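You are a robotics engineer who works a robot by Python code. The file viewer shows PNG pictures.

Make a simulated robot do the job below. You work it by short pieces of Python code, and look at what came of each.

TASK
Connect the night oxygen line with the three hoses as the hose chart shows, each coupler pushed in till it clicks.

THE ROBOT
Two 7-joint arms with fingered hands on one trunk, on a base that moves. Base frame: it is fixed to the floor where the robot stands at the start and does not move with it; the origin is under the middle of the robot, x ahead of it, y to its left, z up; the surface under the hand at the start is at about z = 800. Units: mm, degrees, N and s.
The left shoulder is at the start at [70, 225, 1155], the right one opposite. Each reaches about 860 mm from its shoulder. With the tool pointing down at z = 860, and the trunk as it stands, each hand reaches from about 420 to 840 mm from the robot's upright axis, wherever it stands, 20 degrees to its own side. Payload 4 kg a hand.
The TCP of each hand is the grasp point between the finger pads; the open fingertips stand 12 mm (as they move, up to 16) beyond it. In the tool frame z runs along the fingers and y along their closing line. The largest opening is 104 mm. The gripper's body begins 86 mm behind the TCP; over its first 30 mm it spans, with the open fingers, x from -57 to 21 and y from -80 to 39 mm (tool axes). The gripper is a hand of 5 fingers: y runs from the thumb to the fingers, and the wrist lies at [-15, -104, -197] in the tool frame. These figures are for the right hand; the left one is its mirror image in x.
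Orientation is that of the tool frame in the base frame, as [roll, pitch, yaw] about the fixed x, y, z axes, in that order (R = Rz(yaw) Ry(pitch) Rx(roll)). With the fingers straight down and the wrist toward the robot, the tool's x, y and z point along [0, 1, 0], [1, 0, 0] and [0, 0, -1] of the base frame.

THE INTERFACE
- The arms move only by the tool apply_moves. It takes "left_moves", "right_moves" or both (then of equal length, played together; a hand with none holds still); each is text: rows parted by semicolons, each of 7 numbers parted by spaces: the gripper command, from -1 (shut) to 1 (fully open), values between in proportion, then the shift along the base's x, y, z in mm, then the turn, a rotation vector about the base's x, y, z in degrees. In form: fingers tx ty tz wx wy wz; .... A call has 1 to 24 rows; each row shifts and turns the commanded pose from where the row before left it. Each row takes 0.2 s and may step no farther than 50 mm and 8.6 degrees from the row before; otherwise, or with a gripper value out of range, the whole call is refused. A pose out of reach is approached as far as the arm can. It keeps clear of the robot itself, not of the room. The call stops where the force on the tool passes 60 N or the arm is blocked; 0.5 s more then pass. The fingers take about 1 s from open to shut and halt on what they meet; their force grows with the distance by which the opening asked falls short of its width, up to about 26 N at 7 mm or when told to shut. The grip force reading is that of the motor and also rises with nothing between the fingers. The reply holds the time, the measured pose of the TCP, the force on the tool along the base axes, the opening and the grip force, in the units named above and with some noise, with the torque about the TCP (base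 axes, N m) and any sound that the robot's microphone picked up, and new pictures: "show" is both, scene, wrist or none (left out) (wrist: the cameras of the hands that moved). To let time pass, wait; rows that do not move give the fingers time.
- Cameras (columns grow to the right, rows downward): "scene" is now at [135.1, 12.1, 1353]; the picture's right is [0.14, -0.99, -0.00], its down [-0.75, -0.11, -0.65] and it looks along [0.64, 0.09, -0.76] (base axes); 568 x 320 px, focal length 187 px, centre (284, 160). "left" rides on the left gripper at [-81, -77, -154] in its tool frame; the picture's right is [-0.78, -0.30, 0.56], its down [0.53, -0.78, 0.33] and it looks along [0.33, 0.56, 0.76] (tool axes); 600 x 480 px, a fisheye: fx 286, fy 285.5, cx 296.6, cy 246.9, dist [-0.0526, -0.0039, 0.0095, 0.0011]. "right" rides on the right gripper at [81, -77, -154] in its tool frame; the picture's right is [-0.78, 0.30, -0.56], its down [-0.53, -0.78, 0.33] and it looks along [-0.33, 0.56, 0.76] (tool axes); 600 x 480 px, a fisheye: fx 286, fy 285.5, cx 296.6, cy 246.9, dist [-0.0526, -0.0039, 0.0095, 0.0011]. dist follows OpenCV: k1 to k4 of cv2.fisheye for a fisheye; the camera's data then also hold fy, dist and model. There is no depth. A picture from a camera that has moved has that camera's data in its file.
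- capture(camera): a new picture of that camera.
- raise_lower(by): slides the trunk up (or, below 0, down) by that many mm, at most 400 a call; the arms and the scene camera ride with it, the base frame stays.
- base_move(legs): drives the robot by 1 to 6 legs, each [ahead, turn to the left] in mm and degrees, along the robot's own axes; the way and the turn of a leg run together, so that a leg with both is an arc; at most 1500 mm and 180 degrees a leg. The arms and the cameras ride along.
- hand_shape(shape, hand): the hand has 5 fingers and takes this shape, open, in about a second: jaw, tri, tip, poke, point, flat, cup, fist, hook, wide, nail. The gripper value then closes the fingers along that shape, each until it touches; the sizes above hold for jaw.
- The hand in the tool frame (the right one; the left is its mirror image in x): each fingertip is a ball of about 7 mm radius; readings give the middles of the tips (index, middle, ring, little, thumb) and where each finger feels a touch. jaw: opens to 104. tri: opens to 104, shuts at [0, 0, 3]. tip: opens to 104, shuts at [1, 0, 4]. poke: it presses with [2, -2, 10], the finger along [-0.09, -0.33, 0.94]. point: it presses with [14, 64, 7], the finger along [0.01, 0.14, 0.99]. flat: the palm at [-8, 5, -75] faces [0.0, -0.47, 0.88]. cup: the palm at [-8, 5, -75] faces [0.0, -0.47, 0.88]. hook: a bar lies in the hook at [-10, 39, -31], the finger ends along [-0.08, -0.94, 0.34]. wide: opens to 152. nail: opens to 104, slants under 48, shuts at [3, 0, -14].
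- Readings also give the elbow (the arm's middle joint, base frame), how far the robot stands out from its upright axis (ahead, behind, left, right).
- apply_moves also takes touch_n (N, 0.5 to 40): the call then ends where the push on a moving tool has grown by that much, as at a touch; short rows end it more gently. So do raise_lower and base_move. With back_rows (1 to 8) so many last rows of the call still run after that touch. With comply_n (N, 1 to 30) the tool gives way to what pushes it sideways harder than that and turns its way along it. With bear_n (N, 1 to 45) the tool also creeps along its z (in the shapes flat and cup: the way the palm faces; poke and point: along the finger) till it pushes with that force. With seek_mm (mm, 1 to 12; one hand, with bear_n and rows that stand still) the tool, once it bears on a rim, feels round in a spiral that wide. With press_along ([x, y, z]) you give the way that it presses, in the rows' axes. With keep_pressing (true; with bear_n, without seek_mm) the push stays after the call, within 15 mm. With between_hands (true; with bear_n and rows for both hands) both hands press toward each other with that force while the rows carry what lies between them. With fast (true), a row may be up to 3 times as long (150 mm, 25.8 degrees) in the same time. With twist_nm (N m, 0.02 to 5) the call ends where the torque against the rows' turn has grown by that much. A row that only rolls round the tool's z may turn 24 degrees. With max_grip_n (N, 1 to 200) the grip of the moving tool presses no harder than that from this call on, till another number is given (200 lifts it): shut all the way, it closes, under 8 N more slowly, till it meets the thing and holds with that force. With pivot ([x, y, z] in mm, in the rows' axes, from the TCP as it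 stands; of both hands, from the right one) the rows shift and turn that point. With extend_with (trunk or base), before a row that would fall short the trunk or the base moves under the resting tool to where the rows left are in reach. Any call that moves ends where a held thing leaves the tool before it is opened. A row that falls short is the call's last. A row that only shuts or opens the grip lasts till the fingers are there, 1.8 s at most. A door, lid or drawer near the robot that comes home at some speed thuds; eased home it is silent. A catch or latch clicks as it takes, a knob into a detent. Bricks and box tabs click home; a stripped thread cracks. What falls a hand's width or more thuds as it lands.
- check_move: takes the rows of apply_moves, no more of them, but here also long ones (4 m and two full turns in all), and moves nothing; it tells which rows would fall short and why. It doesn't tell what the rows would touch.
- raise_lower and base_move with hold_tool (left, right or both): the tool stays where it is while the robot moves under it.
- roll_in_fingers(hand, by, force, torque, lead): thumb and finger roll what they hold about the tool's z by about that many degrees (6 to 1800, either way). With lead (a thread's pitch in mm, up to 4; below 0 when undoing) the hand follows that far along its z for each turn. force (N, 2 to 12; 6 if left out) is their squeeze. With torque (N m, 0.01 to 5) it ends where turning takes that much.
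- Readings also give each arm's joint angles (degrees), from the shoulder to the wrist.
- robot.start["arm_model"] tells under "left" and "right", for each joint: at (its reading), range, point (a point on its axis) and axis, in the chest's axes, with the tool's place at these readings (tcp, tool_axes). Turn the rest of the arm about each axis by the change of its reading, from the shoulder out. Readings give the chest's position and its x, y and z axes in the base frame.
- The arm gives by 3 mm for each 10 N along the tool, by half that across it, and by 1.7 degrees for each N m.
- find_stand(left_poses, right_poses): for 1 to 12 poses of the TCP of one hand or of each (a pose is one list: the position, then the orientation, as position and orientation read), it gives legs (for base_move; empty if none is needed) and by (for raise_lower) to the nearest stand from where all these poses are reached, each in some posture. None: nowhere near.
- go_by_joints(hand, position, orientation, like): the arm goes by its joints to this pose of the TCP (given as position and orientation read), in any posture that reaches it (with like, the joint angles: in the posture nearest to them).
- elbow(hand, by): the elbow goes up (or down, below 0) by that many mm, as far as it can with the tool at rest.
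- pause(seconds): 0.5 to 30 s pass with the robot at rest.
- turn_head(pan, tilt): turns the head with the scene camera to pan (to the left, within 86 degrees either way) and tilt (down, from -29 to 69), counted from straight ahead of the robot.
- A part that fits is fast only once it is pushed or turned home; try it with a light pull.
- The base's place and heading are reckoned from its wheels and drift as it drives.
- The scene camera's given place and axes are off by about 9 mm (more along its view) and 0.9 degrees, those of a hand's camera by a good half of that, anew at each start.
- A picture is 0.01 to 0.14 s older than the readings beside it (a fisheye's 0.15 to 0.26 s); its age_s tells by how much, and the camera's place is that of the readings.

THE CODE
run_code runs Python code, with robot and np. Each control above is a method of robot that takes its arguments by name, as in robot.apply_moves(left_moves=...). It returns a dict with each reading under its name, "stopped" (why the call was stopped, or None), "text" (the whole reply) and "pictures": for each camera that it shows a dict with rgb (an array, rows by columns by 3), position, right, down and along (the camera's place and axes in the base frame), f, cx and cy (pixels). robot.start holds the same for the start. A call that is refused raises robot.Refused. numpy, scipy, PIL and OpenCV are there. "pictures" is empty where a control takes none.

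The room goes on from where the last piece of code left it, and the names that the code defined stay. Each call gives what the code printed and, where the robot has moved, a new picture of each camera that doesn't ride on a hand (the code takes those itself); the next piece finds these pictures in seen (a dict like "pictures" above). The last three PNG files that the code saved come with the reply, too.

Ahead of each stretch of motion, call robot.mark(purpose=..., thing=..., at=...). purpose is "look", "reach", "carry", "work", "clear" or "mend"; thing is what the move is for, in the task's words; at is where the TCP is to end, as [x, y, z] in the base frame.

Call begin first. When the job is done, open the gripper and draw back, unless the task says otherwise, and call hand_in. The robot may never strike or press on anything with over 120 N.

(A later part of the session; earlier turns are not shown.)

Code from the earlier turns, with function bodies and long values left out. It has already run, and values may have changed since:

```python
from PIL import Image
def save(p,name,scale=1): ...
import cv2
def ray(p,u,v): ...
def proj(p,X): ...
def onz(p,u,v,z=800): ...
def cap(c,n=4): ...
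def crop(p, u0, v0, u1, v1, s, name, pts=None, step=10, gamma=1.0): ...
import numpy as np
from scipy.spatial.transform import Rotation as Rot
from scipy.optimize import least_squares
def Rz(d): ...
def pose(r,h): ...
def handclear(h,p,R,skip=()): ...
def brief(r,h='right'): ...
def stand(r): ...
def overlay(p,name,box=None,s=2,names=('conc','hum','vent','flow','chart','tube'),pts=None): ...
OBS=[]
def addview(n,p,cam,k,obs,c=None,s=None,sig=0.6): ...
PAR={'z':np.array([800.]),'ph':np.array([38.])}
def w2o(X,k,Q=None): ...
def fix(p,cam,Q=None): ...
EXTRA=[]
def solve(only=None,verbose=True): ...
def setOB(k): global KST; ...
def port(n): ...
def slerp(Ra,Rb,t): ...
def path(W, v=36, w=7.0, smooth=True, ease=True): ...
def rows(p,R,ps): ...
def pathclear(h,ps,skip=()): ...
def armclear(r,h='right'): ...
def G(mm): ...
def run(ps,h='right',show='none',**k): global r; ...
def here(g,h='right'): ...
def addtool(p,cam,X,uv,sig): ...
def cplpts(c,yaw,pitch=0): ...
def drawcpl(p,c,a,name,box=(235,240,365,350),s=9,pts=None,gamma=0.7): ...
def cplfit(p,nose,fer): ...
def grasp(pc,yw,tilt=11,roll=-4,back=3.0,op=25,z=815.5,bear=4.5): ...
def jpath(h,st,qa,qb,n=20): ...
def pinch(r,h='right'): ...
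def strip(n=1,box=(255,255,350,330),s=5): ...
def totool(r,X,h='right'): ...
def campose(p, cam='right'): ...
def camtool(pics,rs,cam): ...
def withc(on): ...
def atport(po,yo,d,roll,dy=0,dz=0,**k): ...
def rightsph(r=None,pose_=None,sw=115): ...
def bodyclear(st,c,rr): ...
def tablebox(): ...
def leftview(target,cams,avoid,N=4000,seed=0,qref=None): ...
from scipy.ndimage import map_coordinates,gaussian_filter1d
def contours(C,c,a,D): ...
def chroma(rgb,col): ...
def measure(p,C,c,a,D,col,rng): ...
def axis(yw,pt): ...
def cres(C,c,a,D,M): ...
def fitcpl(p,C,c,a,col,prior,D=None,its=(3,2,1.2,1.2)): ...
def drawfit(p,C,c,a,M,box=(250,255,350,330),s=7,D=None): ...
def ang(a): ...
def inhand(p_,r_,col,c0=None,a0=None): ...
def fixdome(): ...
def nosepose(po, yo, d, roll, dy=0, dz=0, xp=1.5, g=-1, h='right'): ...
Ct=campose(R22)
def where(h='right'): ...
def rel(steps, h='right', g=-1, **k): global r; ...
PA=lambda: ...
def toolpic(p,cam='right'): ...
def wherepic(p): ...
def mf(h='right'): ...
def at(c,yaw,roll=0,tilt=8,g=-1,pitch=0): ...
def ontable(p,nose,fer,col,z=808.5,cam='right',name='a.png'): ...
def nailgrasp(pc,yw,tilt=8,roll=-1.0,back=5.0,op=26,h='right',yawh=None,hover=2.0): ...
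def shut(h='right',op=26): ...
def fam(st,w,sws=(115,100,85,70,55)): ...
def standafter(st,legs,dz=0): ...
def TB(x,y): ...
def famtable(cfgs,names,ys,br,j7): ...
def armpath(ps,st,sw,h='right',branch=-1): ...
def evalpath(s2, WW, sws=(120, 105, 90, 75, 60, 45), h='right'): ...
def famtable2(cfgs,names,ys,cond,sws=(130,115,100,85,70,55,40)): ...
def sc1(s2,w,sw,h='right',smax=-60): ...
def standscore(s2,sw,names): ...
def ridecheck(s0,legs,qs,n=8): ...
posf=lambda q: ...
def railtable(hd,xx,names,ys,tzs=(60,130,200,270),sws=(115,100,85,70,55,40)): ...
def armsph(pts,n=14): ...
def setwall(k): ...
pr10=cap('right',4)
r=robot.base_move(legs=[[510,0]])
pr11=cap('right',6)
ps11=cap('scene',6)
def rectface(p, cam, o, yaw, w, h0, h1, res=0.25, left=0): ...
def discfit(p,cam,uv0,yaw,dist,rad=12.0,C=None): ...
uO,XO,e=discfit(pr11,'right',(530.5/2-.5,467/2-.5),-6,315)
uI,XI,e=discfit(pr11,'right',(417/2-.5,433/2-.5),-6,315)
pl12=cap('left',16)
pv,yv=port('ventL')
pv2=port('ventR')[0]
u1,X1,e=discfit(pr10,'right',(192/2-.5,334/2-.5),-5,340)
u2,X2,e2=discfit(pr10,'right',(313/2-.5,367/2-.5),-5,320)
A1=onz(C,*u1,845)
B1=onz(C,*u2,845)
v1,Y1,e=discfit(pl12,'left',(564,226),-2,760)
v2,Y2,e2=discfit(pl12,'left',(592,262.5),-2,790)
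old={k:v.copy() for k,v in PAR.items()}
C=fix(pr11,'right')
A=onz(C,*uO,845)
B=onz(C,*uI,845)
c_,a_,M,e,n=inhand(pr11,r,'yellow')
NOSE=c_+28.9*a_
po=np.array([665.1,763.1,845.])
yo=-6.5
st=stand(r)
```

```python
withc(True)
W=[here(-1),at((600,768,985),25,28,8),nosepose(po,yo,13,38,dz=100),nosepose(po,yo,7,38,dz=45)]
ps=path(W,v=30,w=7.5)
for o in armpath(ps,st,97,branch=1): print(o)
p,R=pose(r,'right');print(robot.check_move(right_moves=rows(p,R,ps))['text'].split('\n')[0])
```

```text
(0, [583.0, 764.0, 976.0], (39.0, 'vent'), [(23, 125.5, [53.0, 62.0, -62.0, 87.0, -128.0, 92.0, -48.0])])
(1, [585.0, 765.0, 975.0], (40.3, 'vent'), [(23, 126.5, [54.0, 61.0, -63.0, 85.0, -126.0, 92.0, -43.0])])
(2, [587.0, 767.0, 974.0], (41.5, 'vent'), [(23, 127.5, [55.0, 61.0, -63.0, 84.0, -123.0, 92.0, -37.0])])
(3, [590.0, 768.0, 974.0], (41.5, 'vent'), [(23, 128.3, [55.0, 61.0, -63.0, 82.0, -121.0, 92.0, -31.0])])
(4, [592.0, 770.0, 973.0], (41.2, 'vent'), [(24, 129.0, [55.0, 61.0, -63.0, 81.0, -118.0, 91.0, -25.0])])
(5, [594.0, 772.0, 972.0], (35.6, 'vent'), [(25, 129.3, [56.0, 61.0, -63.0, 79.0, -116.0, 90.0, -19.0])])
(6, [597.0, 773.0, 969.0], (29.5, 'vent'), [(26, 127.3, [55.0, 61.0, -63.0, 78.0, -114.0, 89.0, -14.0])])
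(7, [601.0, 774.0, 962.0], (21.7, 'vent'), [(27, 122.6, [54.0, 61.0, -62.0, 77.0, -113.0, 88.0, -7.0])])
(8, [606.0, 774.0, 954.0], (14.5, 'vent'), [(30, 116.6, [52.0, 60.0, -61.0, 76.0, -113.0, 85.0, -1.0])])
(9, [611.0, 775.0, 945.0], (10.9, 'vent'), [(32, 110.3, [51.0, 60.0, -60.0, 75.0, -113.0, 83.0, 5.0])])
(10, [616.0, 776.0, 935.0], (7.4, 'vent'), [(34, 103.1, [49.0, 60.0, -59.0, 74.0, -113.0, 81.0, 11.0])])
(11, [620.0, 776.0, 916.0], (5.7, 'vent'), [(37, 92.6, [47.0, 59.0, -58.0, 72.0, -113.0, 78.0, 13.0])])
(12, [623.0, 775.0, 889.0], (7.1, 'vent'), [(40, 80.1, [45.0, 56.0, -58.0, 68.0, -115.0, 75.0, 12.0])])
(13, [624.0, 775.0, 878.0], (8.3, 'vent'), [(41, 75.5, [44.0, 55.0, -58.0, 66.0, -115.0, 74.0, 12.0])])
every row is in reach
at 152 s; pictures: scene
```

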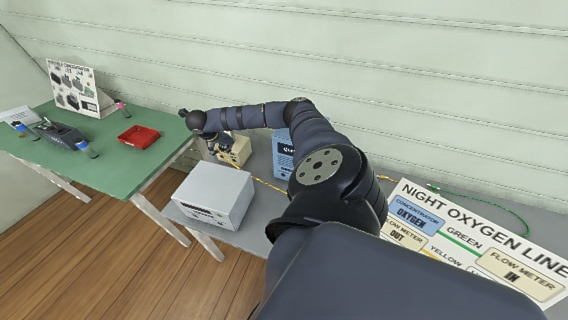

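```python
W=[here(-1),at((604,768,992),25,28,8),nosepose(po,yo,5,38,dz=125),nosepose(po,yo,5,38,dz=80)]
ps=path(W,v=26,w=7.5);print(pathclear('right',ps))
run(ps);brief(r);where();print(armclear(r))
robot.capture(camera='right');pr12=cap('right',5);print(wherepic(pr12))
overlay(fix(pr12,'right'),'a.png',s=2,names=('flow','vent','conc'),pts=[po])
c_,a_,M,e,n=inhand(pr12,r,'yellow');print(c_,ang(a_),e,n,'pinch',pinch(r),c_+28.9*a_)
Image.fromarray(drawfit(pr12,Ct,c_,a_,M,box=(245,250,355,335),s=9)).save('b.png')
```

```text
(10.3, 'flow', 20, 13)
t 155.3 stopped: None
 pos [624.8, 772.9, 910.7] ori [-142.0, -5.3, -12.3] F [0.3, 0.6, -0.2] T [0.04, 0.0, 0.01] w 9.0 gf 11.7
 q [42.4, 56.4, -49.9, 70.4, -117.7, 80.2, 11.4] elbow [554.8, 439.2, 1190.5] base [38.3, 301.6, 81.2] chest [37.7, 304.6, 1324.7]
 | right_fingertips: [[4.0, 11.1, -13.9], [-8.8, -1.9, -59.3], [-24.7, -4.1, -65.4], [-37.6, -5.9, -70.8], [2.9, -12.7, -14.9]]
 | right_touch: [[2.6, 6.1, -11.7], -, -, -, [3.0, -7.4, -14.4]]
 | right joints allow a turn about the tool's z of: [360.0, -80.0]
nose in port frame [-6.1 -2.2 78.2] axis [0.1 1.8] F [ 0.2  0.6 -0.2]
('arm', (84.2, 'conc', 11), 'hand', (10.3, 'flow', 20), 'swivel', 102, 'margin', 35)
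(array([-5.8, -1.5, 78.3]), array([0.2, 1.8]))
[  8.2  -1.5 -13.2] [-3.   8.2] 0.2096333091128304 73 pinch [  3.5  -0.8 -14.4] [36.7 -3.  -9. ]
at 155 s; pictures: scene, a.png, b.png
```

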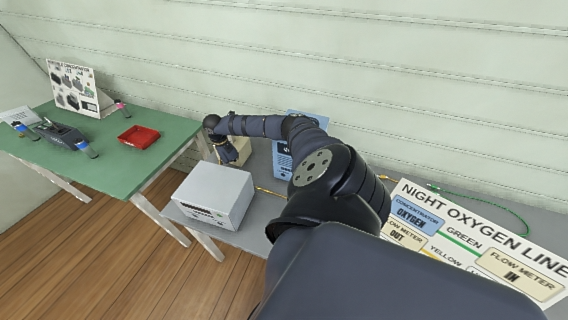

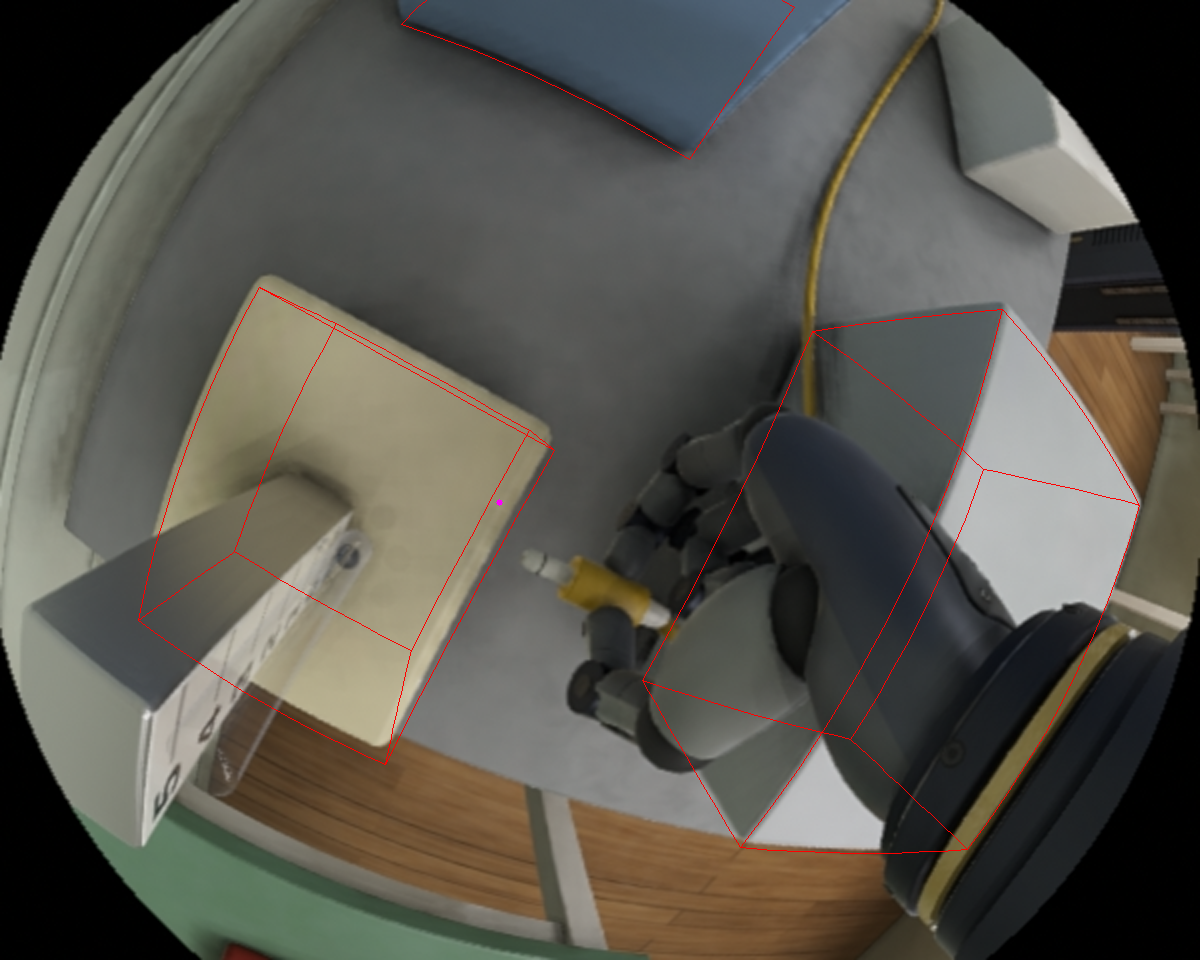

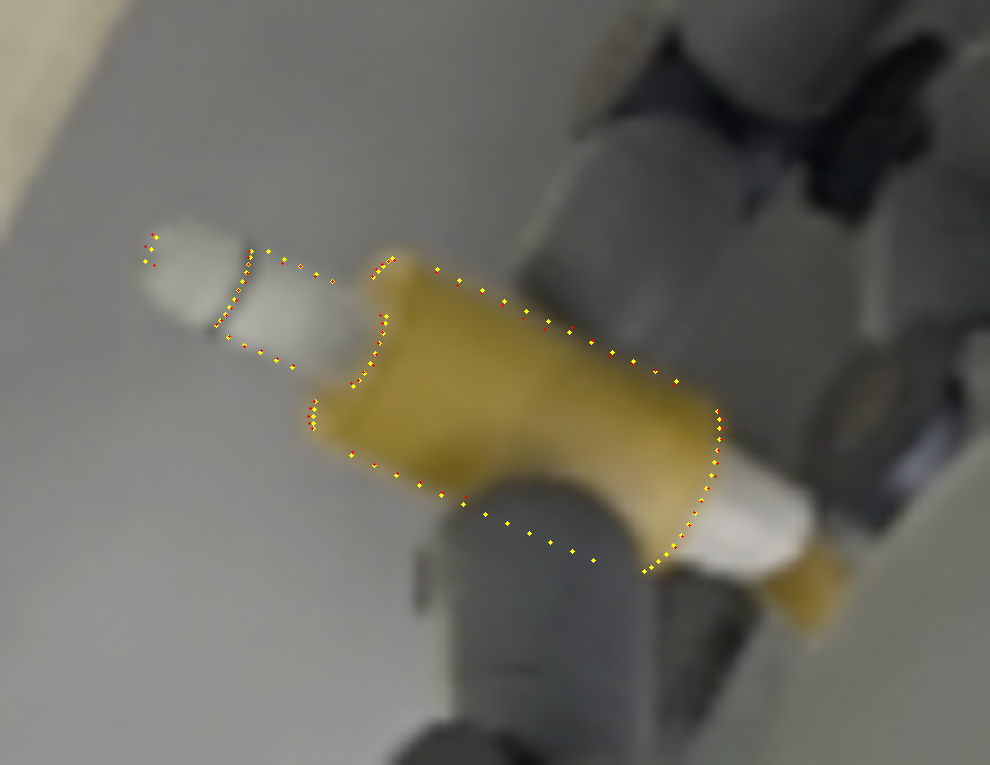

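```python
def rbsil(C,x,y,yw,w,d,z0,z1,rho,n=14):
    # silhouette points of a rounded box (front right bottom corner x,y); returns points, tangents, outward normals, edge ids
    R=Rz(yw);o=np.array([x,y,0.]);cam=R.T@(np.array(C['position'])-o);lo=np.array([rho,rho,z0+rho]);hi=np.array([d-rho,w-rho,z1-rho]);out=[]
    for ax in range(3):
        i,j=[k for k in range(3) if k!=ax]
        for si in (0,1):
            for sj in (0,1):
                p=np.zeros(3);p[i]=(lo,hi)[si][i];p[j]=(lo,hi)[sj][j];v=cam-p;v[ax]=0;L=np.linalg.norm(v);e=np.eye(3)[ax];t=np.cross(e,v/L)
                for sg in (1,-1):
                    nn=v/L*(rho/L)+sg*t*np.sqrt(1-(rho/L)**2)
                    ok=nn[i]*(2*si-1)>0 and nn[j]*(2*sj-1)>0
                    for s in np.linspace(0.08,0.92,n):
                        q=p+rho*nn;q[ax]=lo[ax]+s*(hi[ax]-lo[ax]);out.append((*(o+R@q),*(R@e),*(R@nn),ok,ax*4+si*2+sj))
    return np.array(out)
def edgemeas(p,C,S,rg,mask=None,sign=0):
    im=p['rgb'].astype(float);U=proj(C,S[:,:3]);T=proj(C,S[:,:3]+0.1*S[:,3:6])-U;O=proj(C,S[:,:3]+0.1*S[:,6:9])-U
    N=np.stack([T[:,1],-T[:,0]],1);N/=np.linalg.norm(N,axis=1)[:,None];N*=np.sign((O*N).sum(1))[:,None];Tn=T/np.linalg.norm(T,axis=1)[:,None]
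    ts=np.arange(-rg-1.5,rg+1.51,0.1);lum=im.mean(2)
    V=sum(map_coordinates(lum,(U[:,None]+k*Tn[:,None]+ts[None,:,None]*N[:,None])[...,::-1].transpose(2,0,1),order=3) for k in (-1.5,0,1.5))/3
    g=gaussian_filter1d(V,5,order=1,axis=1)[:,15:-15]*10;g=np.abs(g) if not sign else sign*g
    j=g.argmax(1);ok=(S[:,9]>0)&(g.max(1)>4)&(j>0)&(j<g.shape[1]-1)&(np.hypot(U[:,0]-297,U[:,1]-247)<290)&(U[:,1]>4)&(U[:,1]<475)
    if mask is not None: ok&=mask(U,S)
    return U+ts[15:-15][j][:,None]*N,N,ok
HM=np.array([(292,352),(285,345),(292,305),(262,285),(260,272),(290,276),(305,268),(312,250),(338,215),(385,198),(440,235),(510,300),(600,300),(600,480),(440,480),(400,385),(340,390)],np.float32)
def nothand(U): return np.array([cv2.pointPolygonTest(HM,(float(u),float(v)),True)<-3 for u,v in U])
def showsil(p,C,S,M,ok,name,s=2):
    im=np.ascontiguousarray(cv2.resize(p['rgb'],None,fx=s,fy=s,interpolation=cv2.INTER_CUBIC));U=proj(C,S[:,:3])
    for u,m,k,v in zip(U,M,ok,S[:,9]):
        if v: cv2.circle(im,tuple(((u+0.5)*s).astype(int).tolist()),2,(255,0,0) if k else (0,0,255),-1)
        if k: cv2.circle(im,tuple(((m+0.5)*s).astype(int).tolist()),1,(0,255,0),-1)
    Image.fromarray(im).save(name)
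C11=fix(pr11,'right');C12=fix(pr12,'right')
b=w2o([*PAR['flow'][:2],0],3)
# unknowns: pose in view 11, pose in view 12, w, d, top, bottom, rho, z shift in 12
x=np.array([b[0],b[1],-6.5,b[0]-1,b[1]-3.5,-6.5,136,115.4,911.5,804.9,5,0])
def sil2(x): return rbsil(C11,*x[:3],x[6],x[7],x[9],x[8],x[10]),rbsil(C12,*x[3:6],x[6],x[7],x[9]+x[11],x[8]+x[11],x[10])
def prt(x,k,s): return np.array([x[k],x[k+1],845.])+Rz(x[k+2])@[0,x[6]/2+s*35,0]
for rg in (4,2.5,1.5):
    Ss=sil2(x);Ms=[edgemeas(p,C,S,rg,lambda U,S:nothand(U),sign=-1) for p,C,S in zip((pr11,pr12),(C11,C12),Ss)]
    def f(x):
        res=[(((proj(C,S[:,:3])-M)*N).sum(1)/0.25)[ok] for C,S,(M,N,ok) in zip((C11,C12),sil2(x),Ms)]
        return np.concatenate(res+[((proj(C11,[prt(x,0,-1),prt(x,0,1)])-[uO,uI])/0.07).ravel(),[(x[2]-x[5])/0.3,x[11]/2]])
    s=least_squares(f,x,loss='soft_l1');x=s.x
print(x.round(2),np.sqrt(np.diag(np.linalg.pinv(s.jac.T@s.jac))).round(2),np.median(np.abs(s.fun))*0.25)
print(prt(x,0,-1),prt(x,3,-1))
for p,C,S,(M,N,ok),nm in zip((pr11,pr12),(C11,C12),sil2(x),Ms,('a.png','b.png')): showsil(p,C,S,M,ok,nm)
```

```text
code123:10: RuntimeWarning: invalid value encountered in sqrt
  nn=v/L*(rho/L)+sg*t*np.sqrt(1-(rho/L)**2)
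[661.  727.9  -6.5 661.7 724.1  -6.5 140.9 120.9 909.5 802.6   7.1   0.1] [0.1 0.3 0.1 0.1 0.1 0.1 0.5 0.5 0.4 0.7 0.6 0.2] 0.08719609556595868
[665.  763.1 845. ] [665.7 759.3 845. ]
at 155 s; pictures: a.png, b.png
```

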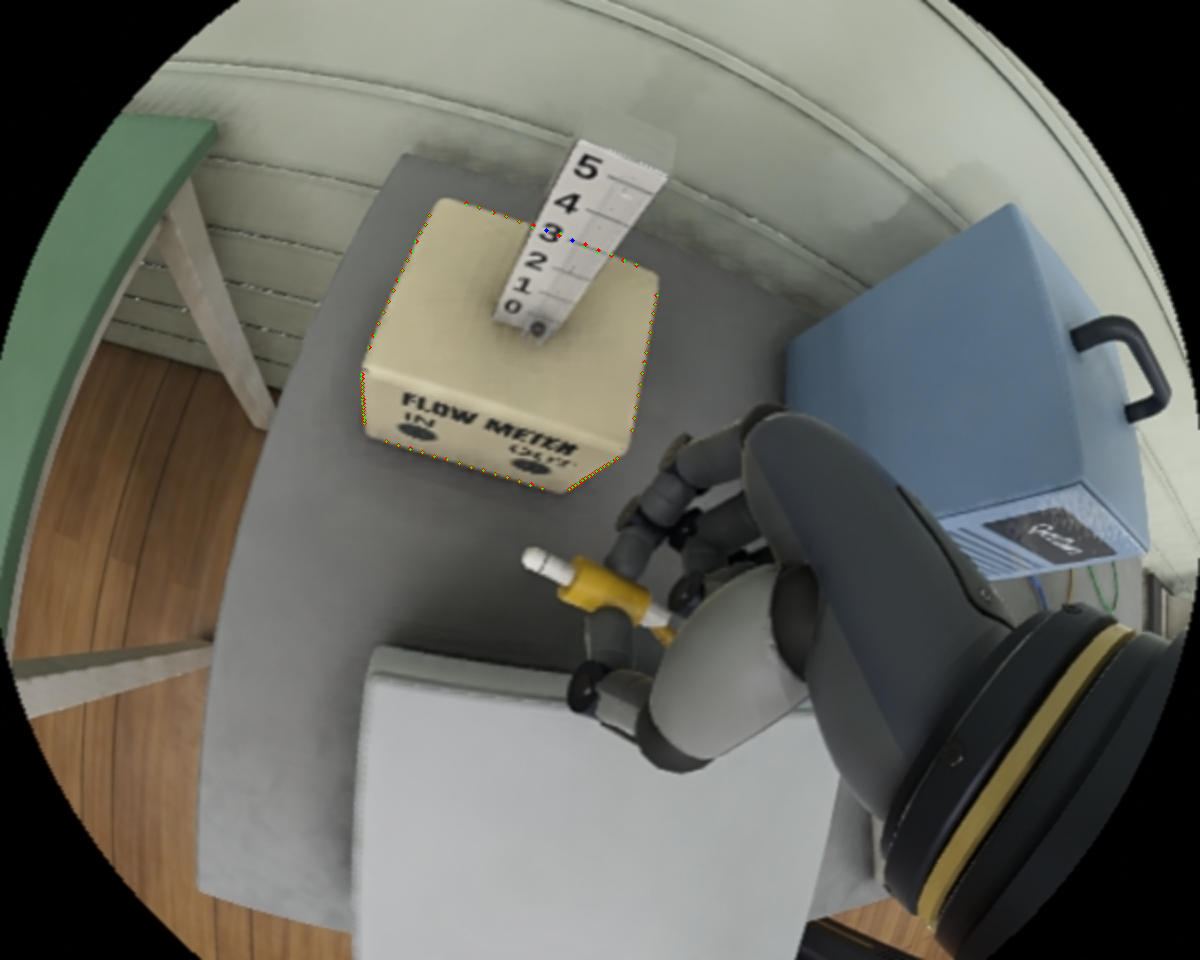

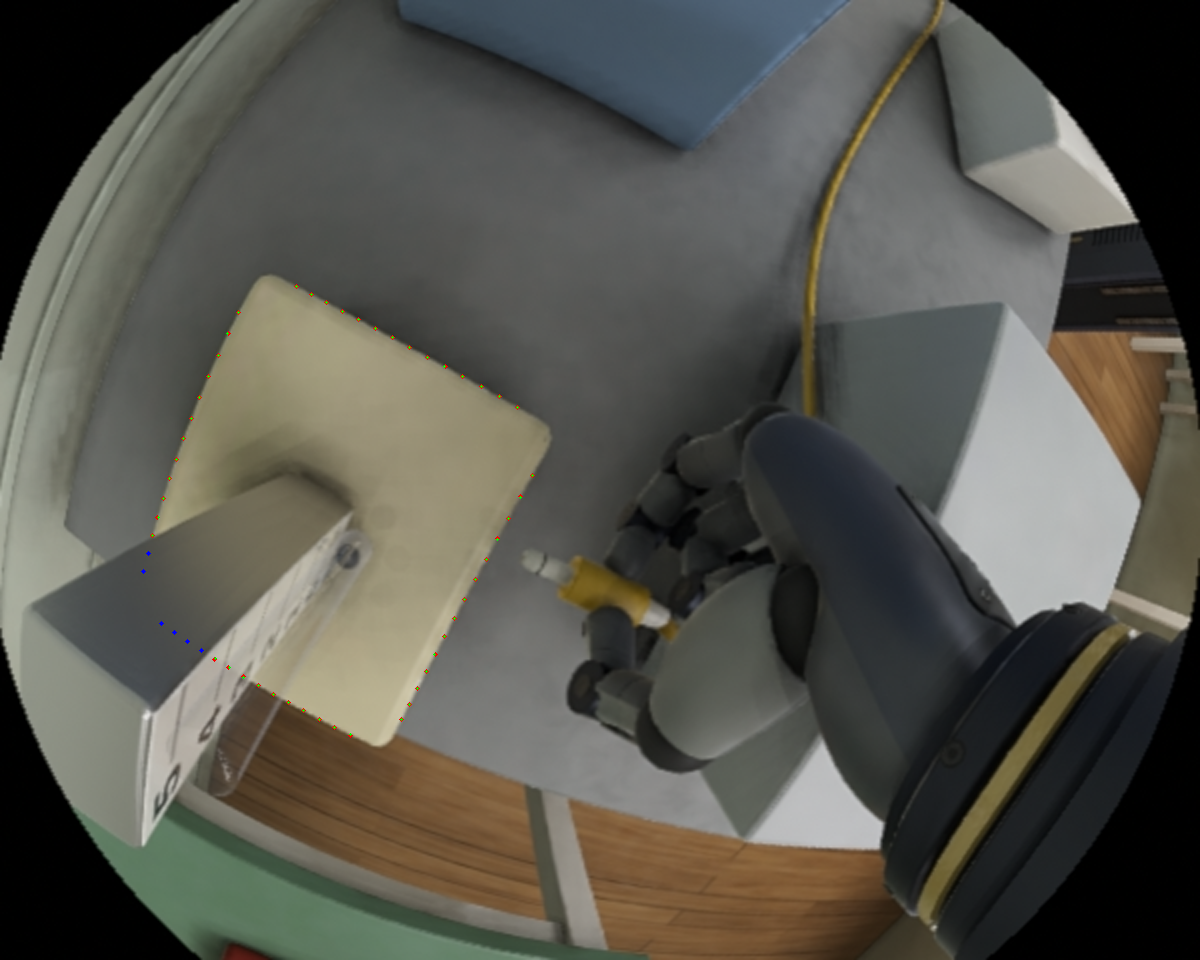

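```python
FL=dict(w=x[6],d=x[7],top=x[8]-845,bot=x[9]-845,rho=x[10])
def boxport(p,po0,yo0,B,off,rgs=(3,1.5,1.2),sign=-1,name=None,skip=(),zs=3.0):
    # port position from the box outline; off = port's distance left of the box's middle
    C=fix(p,'right')
    def sl(v):
        o=v[:3]+Rz(v[3])@[0,-off-B['w']/2,0];return rbsil(C,o[0],o[1],v[3],B['w'],B['d'],v[2]+B['bot'],v[2]+B['top'],B['rho'])
    v=np.r_[po0,yo0]
    for rg in rgs:
        M,N,ok=edgemeas(p,C,sl(v),rg,lambda U,S:nothand(U)&~np.isin(S[:,10],skip),sign=sign)
        s=least_squares(lambda v:np.r_[(((proj(C,sl(v)[:,:3])-M)*N).sum(1)/0.25)[ok],(v[2]-po0[2])/zs,(v[3]-yo0)/1.5],v,loss='soft_l1');v=s.x
    if name: showsil(p,C,sl(v),M,ok,name)
    print('port by outline',v.round(2),'sd',np.sqrt(np.diag(np.linalg.pinv(s.jac.T@s.jac))).round(2),'med',round(np.median(np.abs(s.fun))*0.25,2),ok.sum())
    return v
import warnings;warnings.filterwarnings('ignore')
po=np.array([665.7,759.3,845.]);yo=-6.5;NOSE=np.array([36.7,-2.8,-9.2]);AX=axis(np.radians(-2.8),np.radians(7.3))
ps=path([here(-1),nosepose(po,yo,4,38,dz=50,xp=0.5),nosepose(po,yo,4,38,dz=0,xp=0.5)],v=14,w=5);print(pathclear('right',ps),len(ps))
run(ps,max_grip_n=8);brief(r);where()
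robot.capture(camera='right');pr13=cap('right',5);print(wherepic(pr13))
v=boxport(pr13,po,yo,FL,-35,name='a.png')
c_,a_,M,e,n=inhand(pr13,r,'yellow');print(c_,ang(a_),e,n,'pinch',pinch(r),c_+28.9*a_)
Image.fromarray(drawfit(pr13,Ct,c_,a_,M,box=(245,250,355,335),s=9)).save('b.png')
```

```text
(4.9, 'flow', 20, 3) 7
t 157.3 stopped: None
 pos [629.2, 772.1, 835.6] ori [-141.9, -4.6, -13.1] F [-0.1, -0.3, -1.3] T [-0.01, 0.01, -0.03] w 8.5 gf 8.0
 q [39.5, 49.9, -51.5, 58.1, -119.1, 70.7, 7.7] elbow [534.0, 455.0, 1159.2] base [38.3, 301.5, 81.2] chest [37.7, 304.6, 1324.7]
 | right_fingertips: [[3.1, 11.3, -13.8], [-8.8, -1.9, -59.3], [-24.7, -4.1, -65.4], [-37.6, -5.9, -70.8], [4.4, -13.6, -15.2]]
 | right_touch: [[2.9, 5.9, -13.5], -, -, -, [2.6, -7.9, -13.8]]
 | right joints allow a turn about the tool's z of: [360.0, -80.0]
nose in port frame [-2.5  1.   2.5] axis [0.1 0.5] F [-0.1 -0.3 -1.3]
(array([-2.9,  1.3,  2.5]), array([-0.1,  0.5]))
port by outline [665.5 760.6 847.2  -6.5] sd [0.  0.  0.1 0. ] med 0.09 72
[  8.   -1.2 -12.1] [2.2 6.1] 0.2132019311567537 51 pinch [  3.8  -1.1 -14.5] [36.7 -0.1 -9.1]
at 157 s; pictures: scene, a.png, b.png
```

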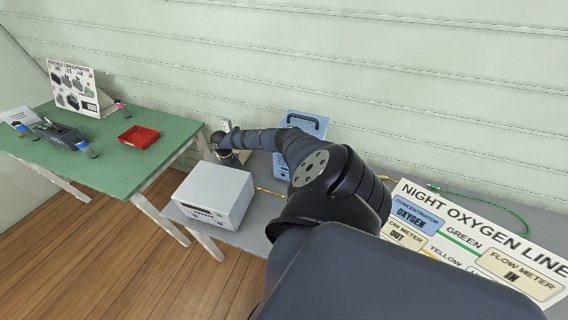

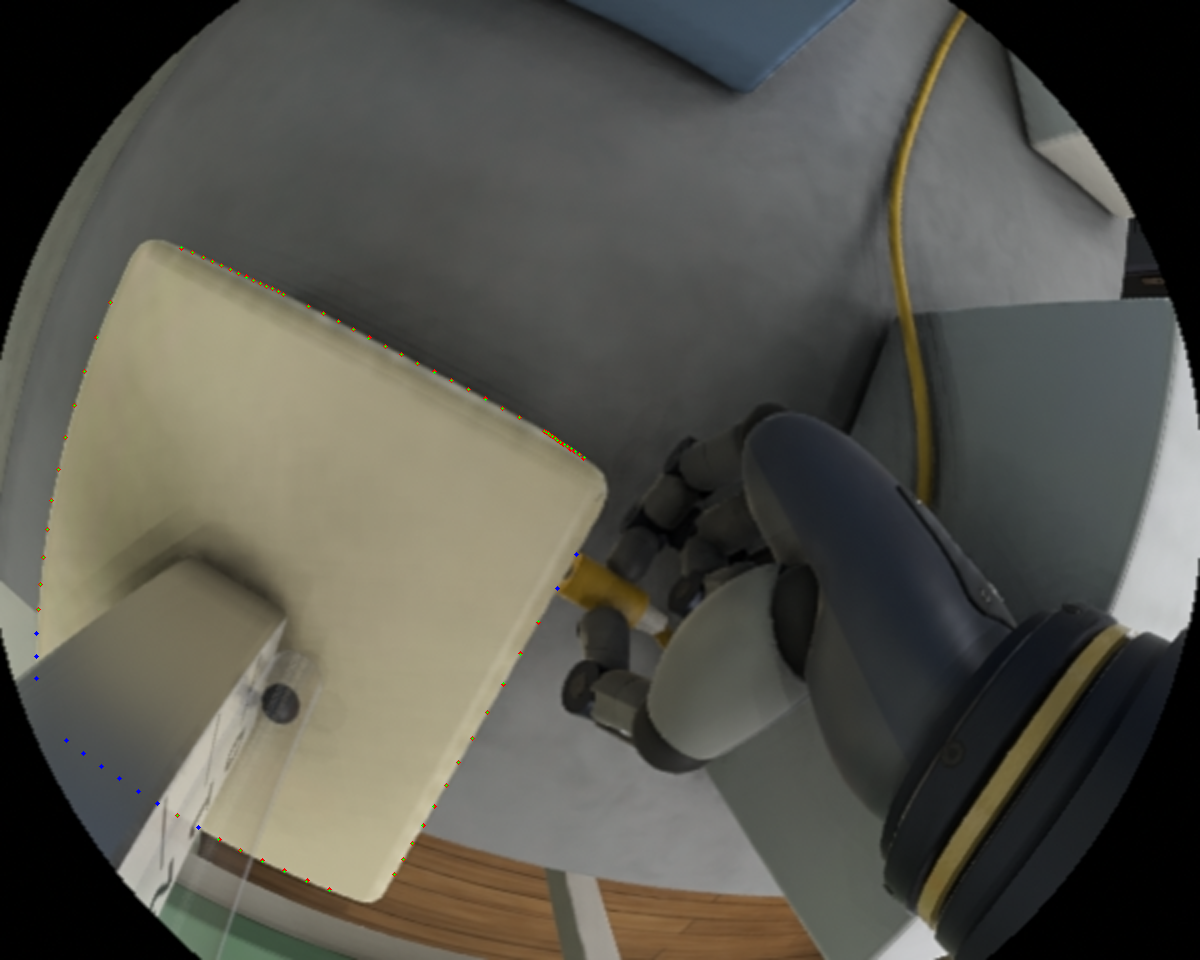

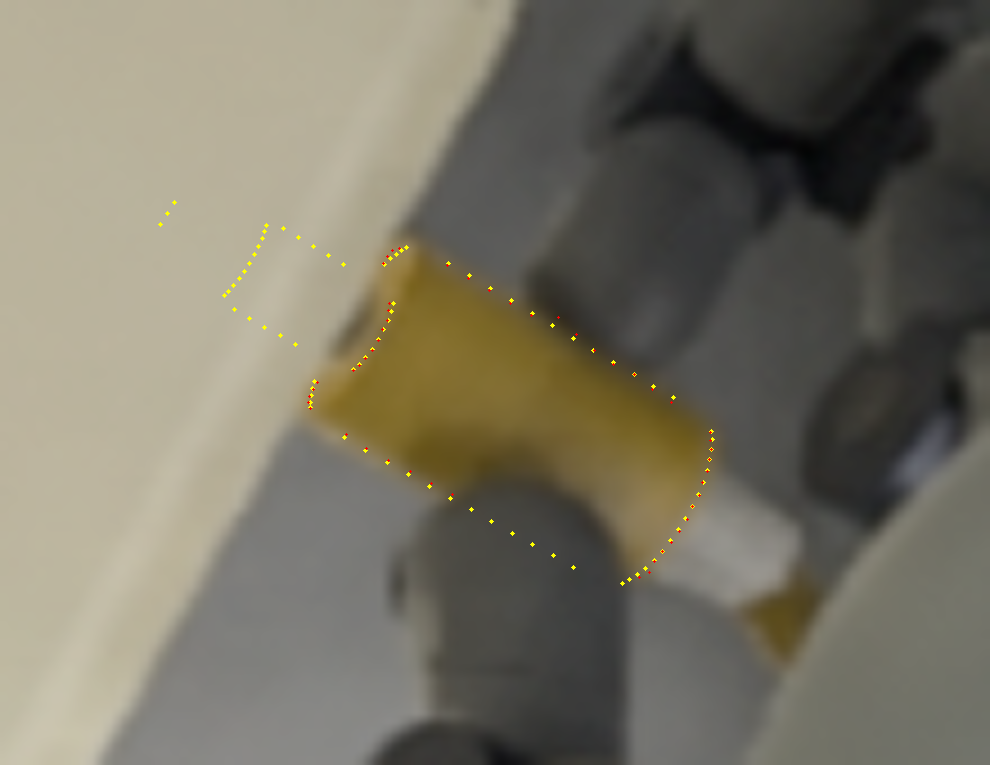

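```python
NOSE=np.array([36.7,-0.2,-9.0]);AX=axis(np.radians(1.8),np.radians(6.6));po=np.array([665.5,760.5,846.4])
t,R=toolpic(pr13);print(wherepic(pr13))
w=nosepose(po,yo,2.5,38,xp=0.5);print(w[0]-t,np.degrees(Rot.from_matrix(w[1]@R.T).as_rotvec()),handclear('right',*nosepose(po,yo,-20,38,xp=.5)[:2]))
robot.mark(purpose='work',thing='push yellow coupler into flow meter OUT',at=nosepose(po,yo,-18,38)[0].round().tolist())
r=robot.apply_moves(right_moves=rows(t,R,[((t+w[0])/2,slerp(R,w[1],0.5),-1),w]),show='none');where()
robot.capture(camera='right');pr14=cap('right',4);print(wherepic(pr14));v=boxport(pr14,po,yo,FL,-35)
c_,a_,M,e,n=inhand(pr14,r,'yellow',c0=c_,a0=a_);print(c_,ang(a_),e,n,'pinch',pinch(r),c_+28.9*a_)
```

```text
(array([-2.6, -1.8, -0.7]), array([-4.1, -1.7]))
[-0.1 -0.8 -0.7] [-0.3 -2.2  4.1] (-18.9, 'flow', 20)
nose in port frame [-2.7  0.8 -0.7] axis [0.1 0.6] F [0.4 0.7 0. ]
(array([-3.3,  0.9, -0.8]), array([0.1, 0.6]))
port by outline [664.  761.1 846.9  -6.1] sd [0.  0.1 0.1 0. ] med 0.09 47
[  8.   -1.2 -12.1] [1.5 5.2] 0.25190940647069454 49 pinch [  3.8  -1.1 -14.5] [36.8 -0.5 -9.5]
at 158 s; pictures: scene
```

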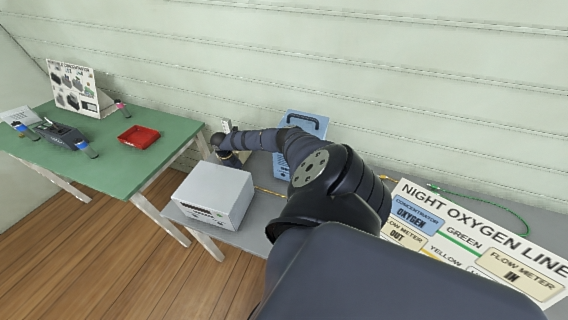

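```python
po=np.array([664.4,761.0,846.4])
r=rel([(1.2,-0.3,0.3)]+[(1.3,0,0)]*6,touch_n=2.2);brief(r);where()
robot.capture(camera='right');pr15=cap('right',4);print(wherepic(pr15));v=boxport(pr15,po,yo,FL,-35);crop(pr15,245,240,365,350,8,'b.png')
```

```text
t 160.3 stopped: stopped in row 7 (right hand): the force on the tool changed by as much as was asked; the commanded pose now lies on the row's line, as far along as the tool got
 pos [635.7, 770.3, 834.0] ori [-141.6, -6.7, -9.3] F [-0.4, -1.2, -1.2] T [0.01, 0.0, -0.02] w 8.6 gf 7.8
 q [39.4, 50.5, -52.6, 58.4, -120.5, 69.6, 4.6] elbow [533.8, 450.1, 1160.1] base [38.3, 301.5, 81.2] chest [37.6, 304.4, 1324.7]
 | right_fingertips: [[3.1, 11.3, -13.8], [-8.8, -1.9, -59.3], [-24.7, -4.1, -65.4], [-37.6, -5.9, -70.8], [2.8, -13.1, -15.5]]
 | right_touch: [[3.1, 5.5, -12.3], -, -, -, [1.7, -7.9, -13.8]]
 | right joints allow a turn about the tool's z of: [360.0, -70.0]
 | stopped in row 7 (right hand): the force on the tool changed by as much as was asked; the commanded pose now lies on the row's line, as far along as the tool got
nose in port frame [ 5.7 -1.2 -1. ] axis [-0.1  0.4] F [-0.3 -1.2 -1.2]
(array([ 5.8, -0.9,  0.8]), array([-0.1,  0.5]))
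port by outline [664.8 759.8 847.7  -6.5] sd [0.  0.1 0.1 0. ] med 0.07 45
at 160 s; pictures: scene, b.png
```

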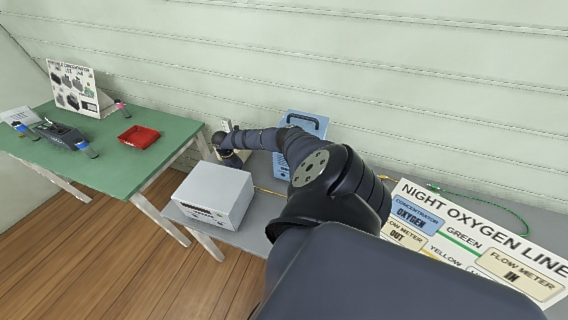

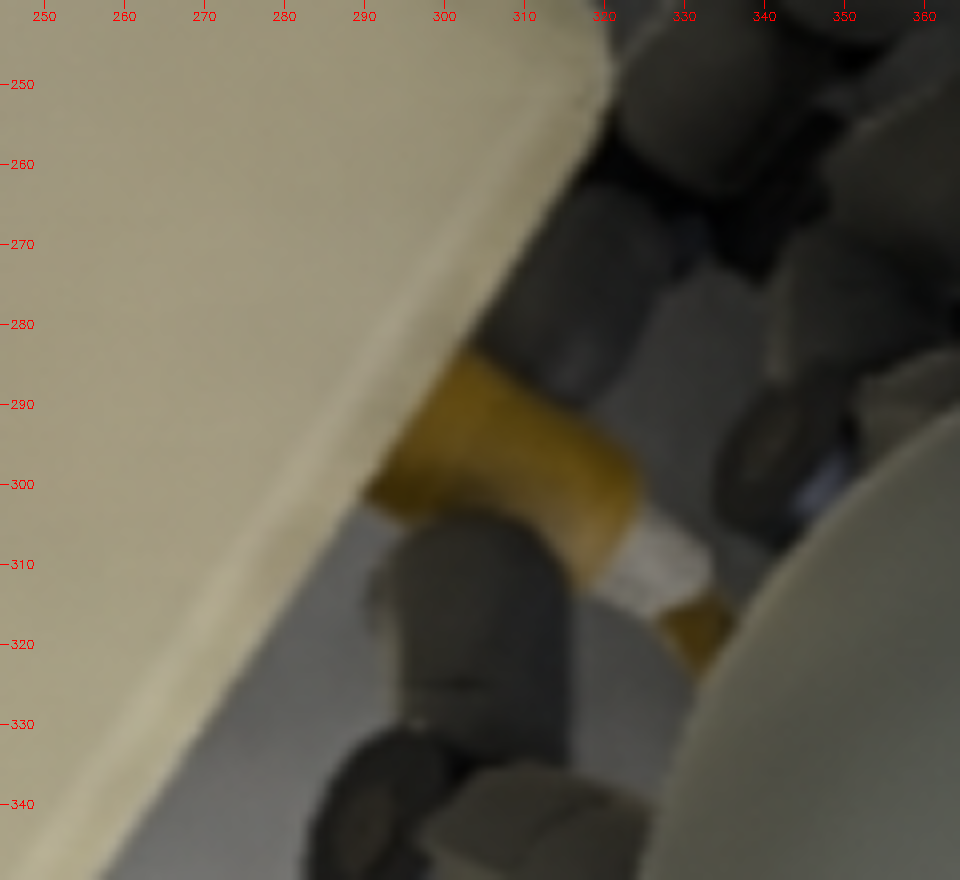

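```python
r=rel([(0.5,-0.3,-0.3)]+[(0,0,0)]*3,bear_n=12,press_along=PA(),comply_n=1.5,max_grip_n=12);brief(r);where()
robot.capture(camera='right');pr16=cap('right',4);print(wherepic(pr16));v=boxport(pr16,po,yo,FL,-35);crop(pr16,245,240,365,350,8,'b.png')
```

```text
t 161.5 stopped: None
 pos [643.3, 769.4, 833.7] ori [-141.6, -6.6, -9.4] F [-7.9, -0.5, 0.0] T [-0.04, 0.0, -0.11] w 8.5 gf 12.0
 q [39.7, 50.5, -52.4, 56.5, -119.7, 69.0, 2.6] elbow [534.8, 450.1, 1160.7] base [38.3, 301.5, 81.2] chest [35.5, 303.6, 1324.2]
 | right_mean force: [-5.61, -0.99, -0.52]
 | right_fingertips: [[4.2, 10.6, -13.6], [-8.8, -1.9, -59.3], [-24.7, -4.1, -65.4], [-37.6, -5.9, -70.8], [2.1, -13.4, -16.5]]
 | right_touch: [[3.4, 5.7, -11.9], -, -, -, [2.3, -8.0, -14.5]]
 | right joints allow a turn about the tool's z of: [360.0, -70.0]
nose in port frame [13.4 -1.3 -1.4] axis [-0.2  0.3] F [-7.8 -1.4  0. ]
(array([12.9, -0.8, -0.2]), array([-0.1,  0.3]))
port by outline [665.1 760.1 847.1  -6.6] sd [0.  0.1 0.1 0.1] med 0.08 44
at 162 s; pictures: scene, b.png
```

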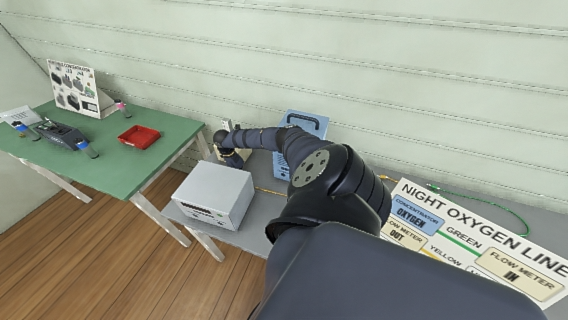

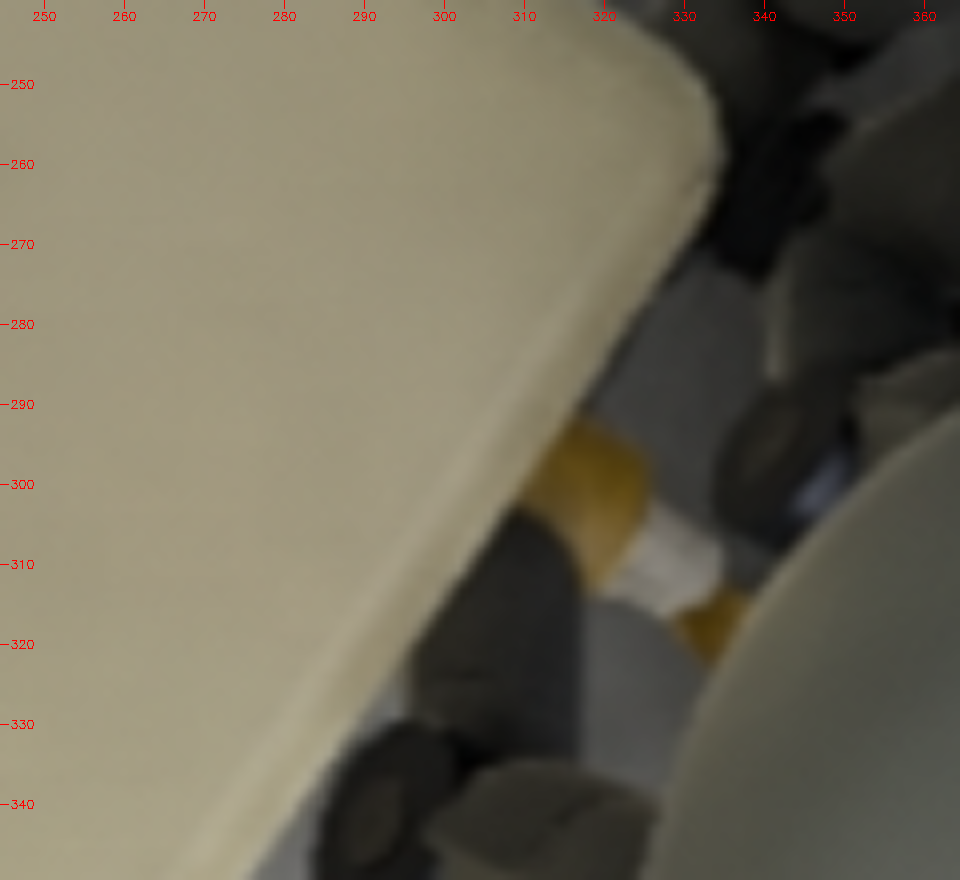

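```python
r=rel([(0,0,0)]*4,bear_n=16,press_along=PA(),comply_n=1.5,max_grip_n=16);brief(r);where()
robot.capture(camera='right');pr17=cap('right',4);print(wherepic(pr17));v=boxport(pr17,po,yo,FL,-35);crop(pr17,245,240,365,350,8,'b.png')
```

```text
t 162.8 stopped: None
 pos [649.7, 767.9, 834.4] ori [-141.6, -6.6, -9.4] F [-9.8, -0.4, 0.1] T [0.01, -0.05, -0.14] w 8.5 gf 16.1
 q [40.0, 50.4, -52.3, 55.2, -119.4, 68.7, 1.4] elbow [534.8, 450.1, 1160.7] base [38.3, 301.6, 81.2] chest [35.3, 303.7, 1324.2]
 | right_mean force: [-10.46, -0.47, -0.23]
 | right_fingertips: [[2.1, 10.6, -13.1], [-8.8, -1.9, -59.3], [-24.7, -4.1, -65.4], [-37.6, -5.9, -70.8], [2.1, -13.4, -16.5]]
 | right_touch: [[2.7, 6.1, -11.9], -, -, -, [1.8, -8.1, -14.3]]
 | right joints allow a turn about the tool's z of: [360.0, -70.0]
 | heard: snap
nose in port frame [19.9 -2.  -0.7] axis [-0.2  0.3] F [-9.7 -1.5  0.1]
(array([20.1, -1.5,  0. ]), array([-0.1,  0.4]))
port by outline [665.6 759.7 847.4  -6.5] sd [0.  0.1 0.1 0.1] med 0.08 42
at 163 s; pictures: scene, b.png
```

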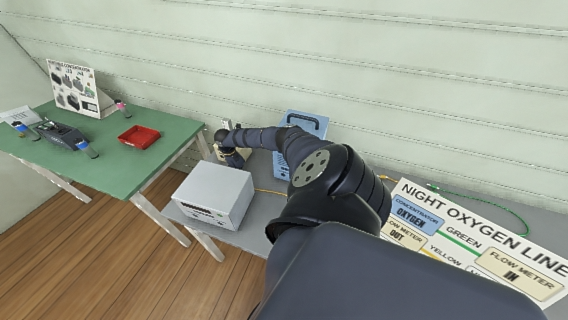

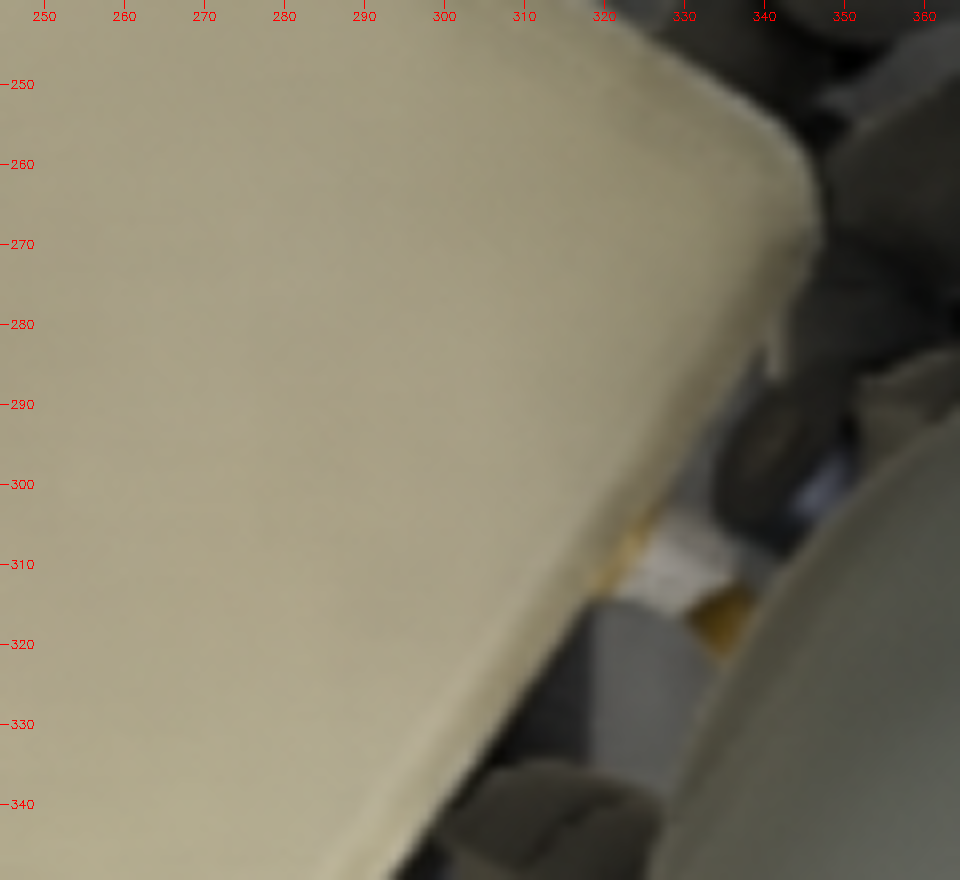

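```python
r=rel([(-2.5,0,0)]*4+[(0,0,0)]*2);brief(r);where();print(mf())
```

```text
t 164.3 stopped: None
 pos [646.7, 767.0, 835.2] ori [-141.6, -6.7, -9.5] F [3.3, 1.5, -0.4] T [-0.02, 0.04, 0.0] w 8.0 gf 16.3
 q [39.7, 50.8, -52.4, 56.6, -119.7, 69.0, 2.5] elbow [533.9, 452.3, 1162.3] base [38.3, 301.6, 81.2] chest [37.8, 305.9, 1324.4]
 | right_mean force: [3.29, 1.41, 0.38]
 | right_fingertips: [[3.1, 9.5, -12.9], [-8.8, -1.9, -59.3], [-24.7, -4.1, -65.4], [-37.6, -5.9, -70.8], [3.0, -13.3, -15.9]]
 | right_touch: [[2.5, 5.9, -12.1], -, -, -, [2.9, -7.6, -14.7]]
 | right joints allow a turn about the tool's z of: [360.0, -70.0]
nose in port frame [17.  -3.3  0.2] axis [-0.3  0.4] F [ 3.1  1.9 -0.4]
[3.1 1.8 0.4]
at 164 s; pictures: scene
```

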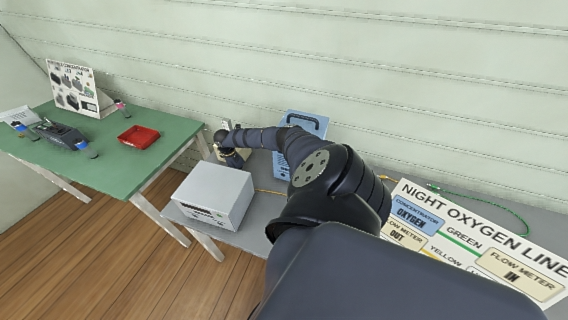

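```python
r=rel([(-1.5,0.5,0)]*2+[(0,0,0)]*2);where();f=mf();print(f,r['right_width'])
if f[0]>4 and r['right_width']>6:
    robot.mark(purpose='clear',thing='yellow coupler in flow meter OUT',at=[590,740,1010])
    r=rel([(2,0.5,0)],g=-1)
    r=rel([(0,0,0)],g=G(32));brief(r);where()
    p,R=pose(r,'right');b=Rz(yo)@[-1,0,0]
    W=[here(G(32)),(p+6*b-22*R[:,2],R,G(32)),(p+8*b-22*R[:,2]+[0,0,60],R,G(32)),(p+12*b-22*R[:,2]+[0,0,125],R,G(32))]
    withc(False);ps=path(W,v=22);print(pathclear('right',ps),[handclear('right',*w[:2])[:2] for w in ps])
```

```text
nose in port frame [16.5 -3.1  0.2] axis [-0.3  0.4] F [ 7.5  0.4 -0.7]
[6.  0.5 0.6] 8.0
t 168.1 stopped: None
 pos [646.8, 767.2, 835.6] ori [-141.6, -6.6, -9.4] F [0.0, -0.4, -0.4] T [-0.01, 0.0, 0.01] w 32.1 gf 0.0
 q [39.8, 50.7, -52.4, 56.4, -119.5, 69.0, 2.3] elbow [534.4, 451.2, 1161.9] base [38.3, 301.5, 81.2] chest [37.7, 303.6, 1325.5]
 | right_mean force: [0.85, -0.24, -0.28]
 | right_fingertips: [[2.1, 24.0, -13.8], [-7.7, -3.6, -48.3], [-24.2, -7.4, -57.6], [-37.2, -7.8, -64.6], [2.4, -23.8, -14.7]]
 | right joints allow a turn about the tool's z of: [360.0, -70.0]
nose in port frame [17.1 -3.1  0.5] axis [-0.2  0.3] F [ 0.  -0.4 -0.4]
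(15.1, 'flow', 14, 0) [(15.1, 'flow'), (20.0, 'flow'), (21.6, 'vent'), (21.5, 'vent'), (22.3, 'vent'), (26.4, 'vent'), (30.8, 'vent'), (35.2, 'vent')]
at 168 s; pictures: scene
```

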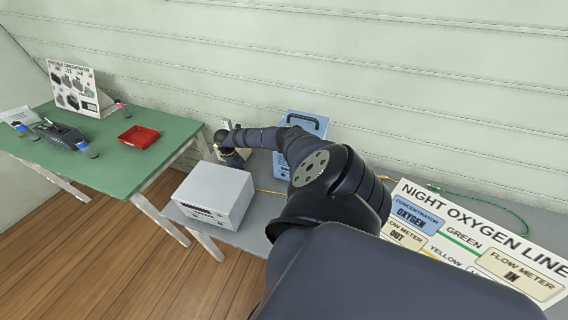

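```python
PP=np.array([2.6,-1.0,-14.3]);st=stand(r)
W=[here(G(32)),(p+6*b-22*R[:,2],R,G(32)),(p+8*b-22*R[:,2]+[0,0,60],R,G(32)),(p+14*b-22*R[:,2]+[0,0,125],R,G(32)),at((570,715,1020),25,22,8,G(30))]
ps=path(W,v=26);print(pathclear('right',ps),min(a[3][0][1] for a in armpath(ps,st,100,branch=1)))
run(ps);brief(r);print(armclear(r))
robot.capture(camera='right');pr18=cap('right',5);save(pr18,'b.png',2)
```

```text
(15.5, 'flow', 14, 0) 54.7
t 170.8 stopped: None
 pos [565.2, 720.2, 1004.8] ori [-157.7, -7.5, 22.0] F [0.4, 0.1, 0.6] T [-0.01, 0.03, 0.02] w 29.7 gf 0.0
 q [49.5, 64.9, -54.2, 93.4, -115.3, 102.8, -7.4] elbow [575.7, 417.7, 1233.7] base [38.3, 301.5, 81.2] chest [37.5, 303.5, 1325.5]
 | right_fingertips: [[1.8, 22.4, -13.5], [-7.7, -3.6, -48.3], [-25.3, -7.1, -54.9], [-35.8, -8.9, -62.4], [2.4, -23.0, -15.6]]
 | right joints allow a turn about the tool's z of: [170.0, -90.0]
('arm', (127.1, 'conc', 5), 'hand', (58.6, 'vent', 12), 'swivel', 100, 'margin', 12)
at 171 s; pictures: scene, b.png
```

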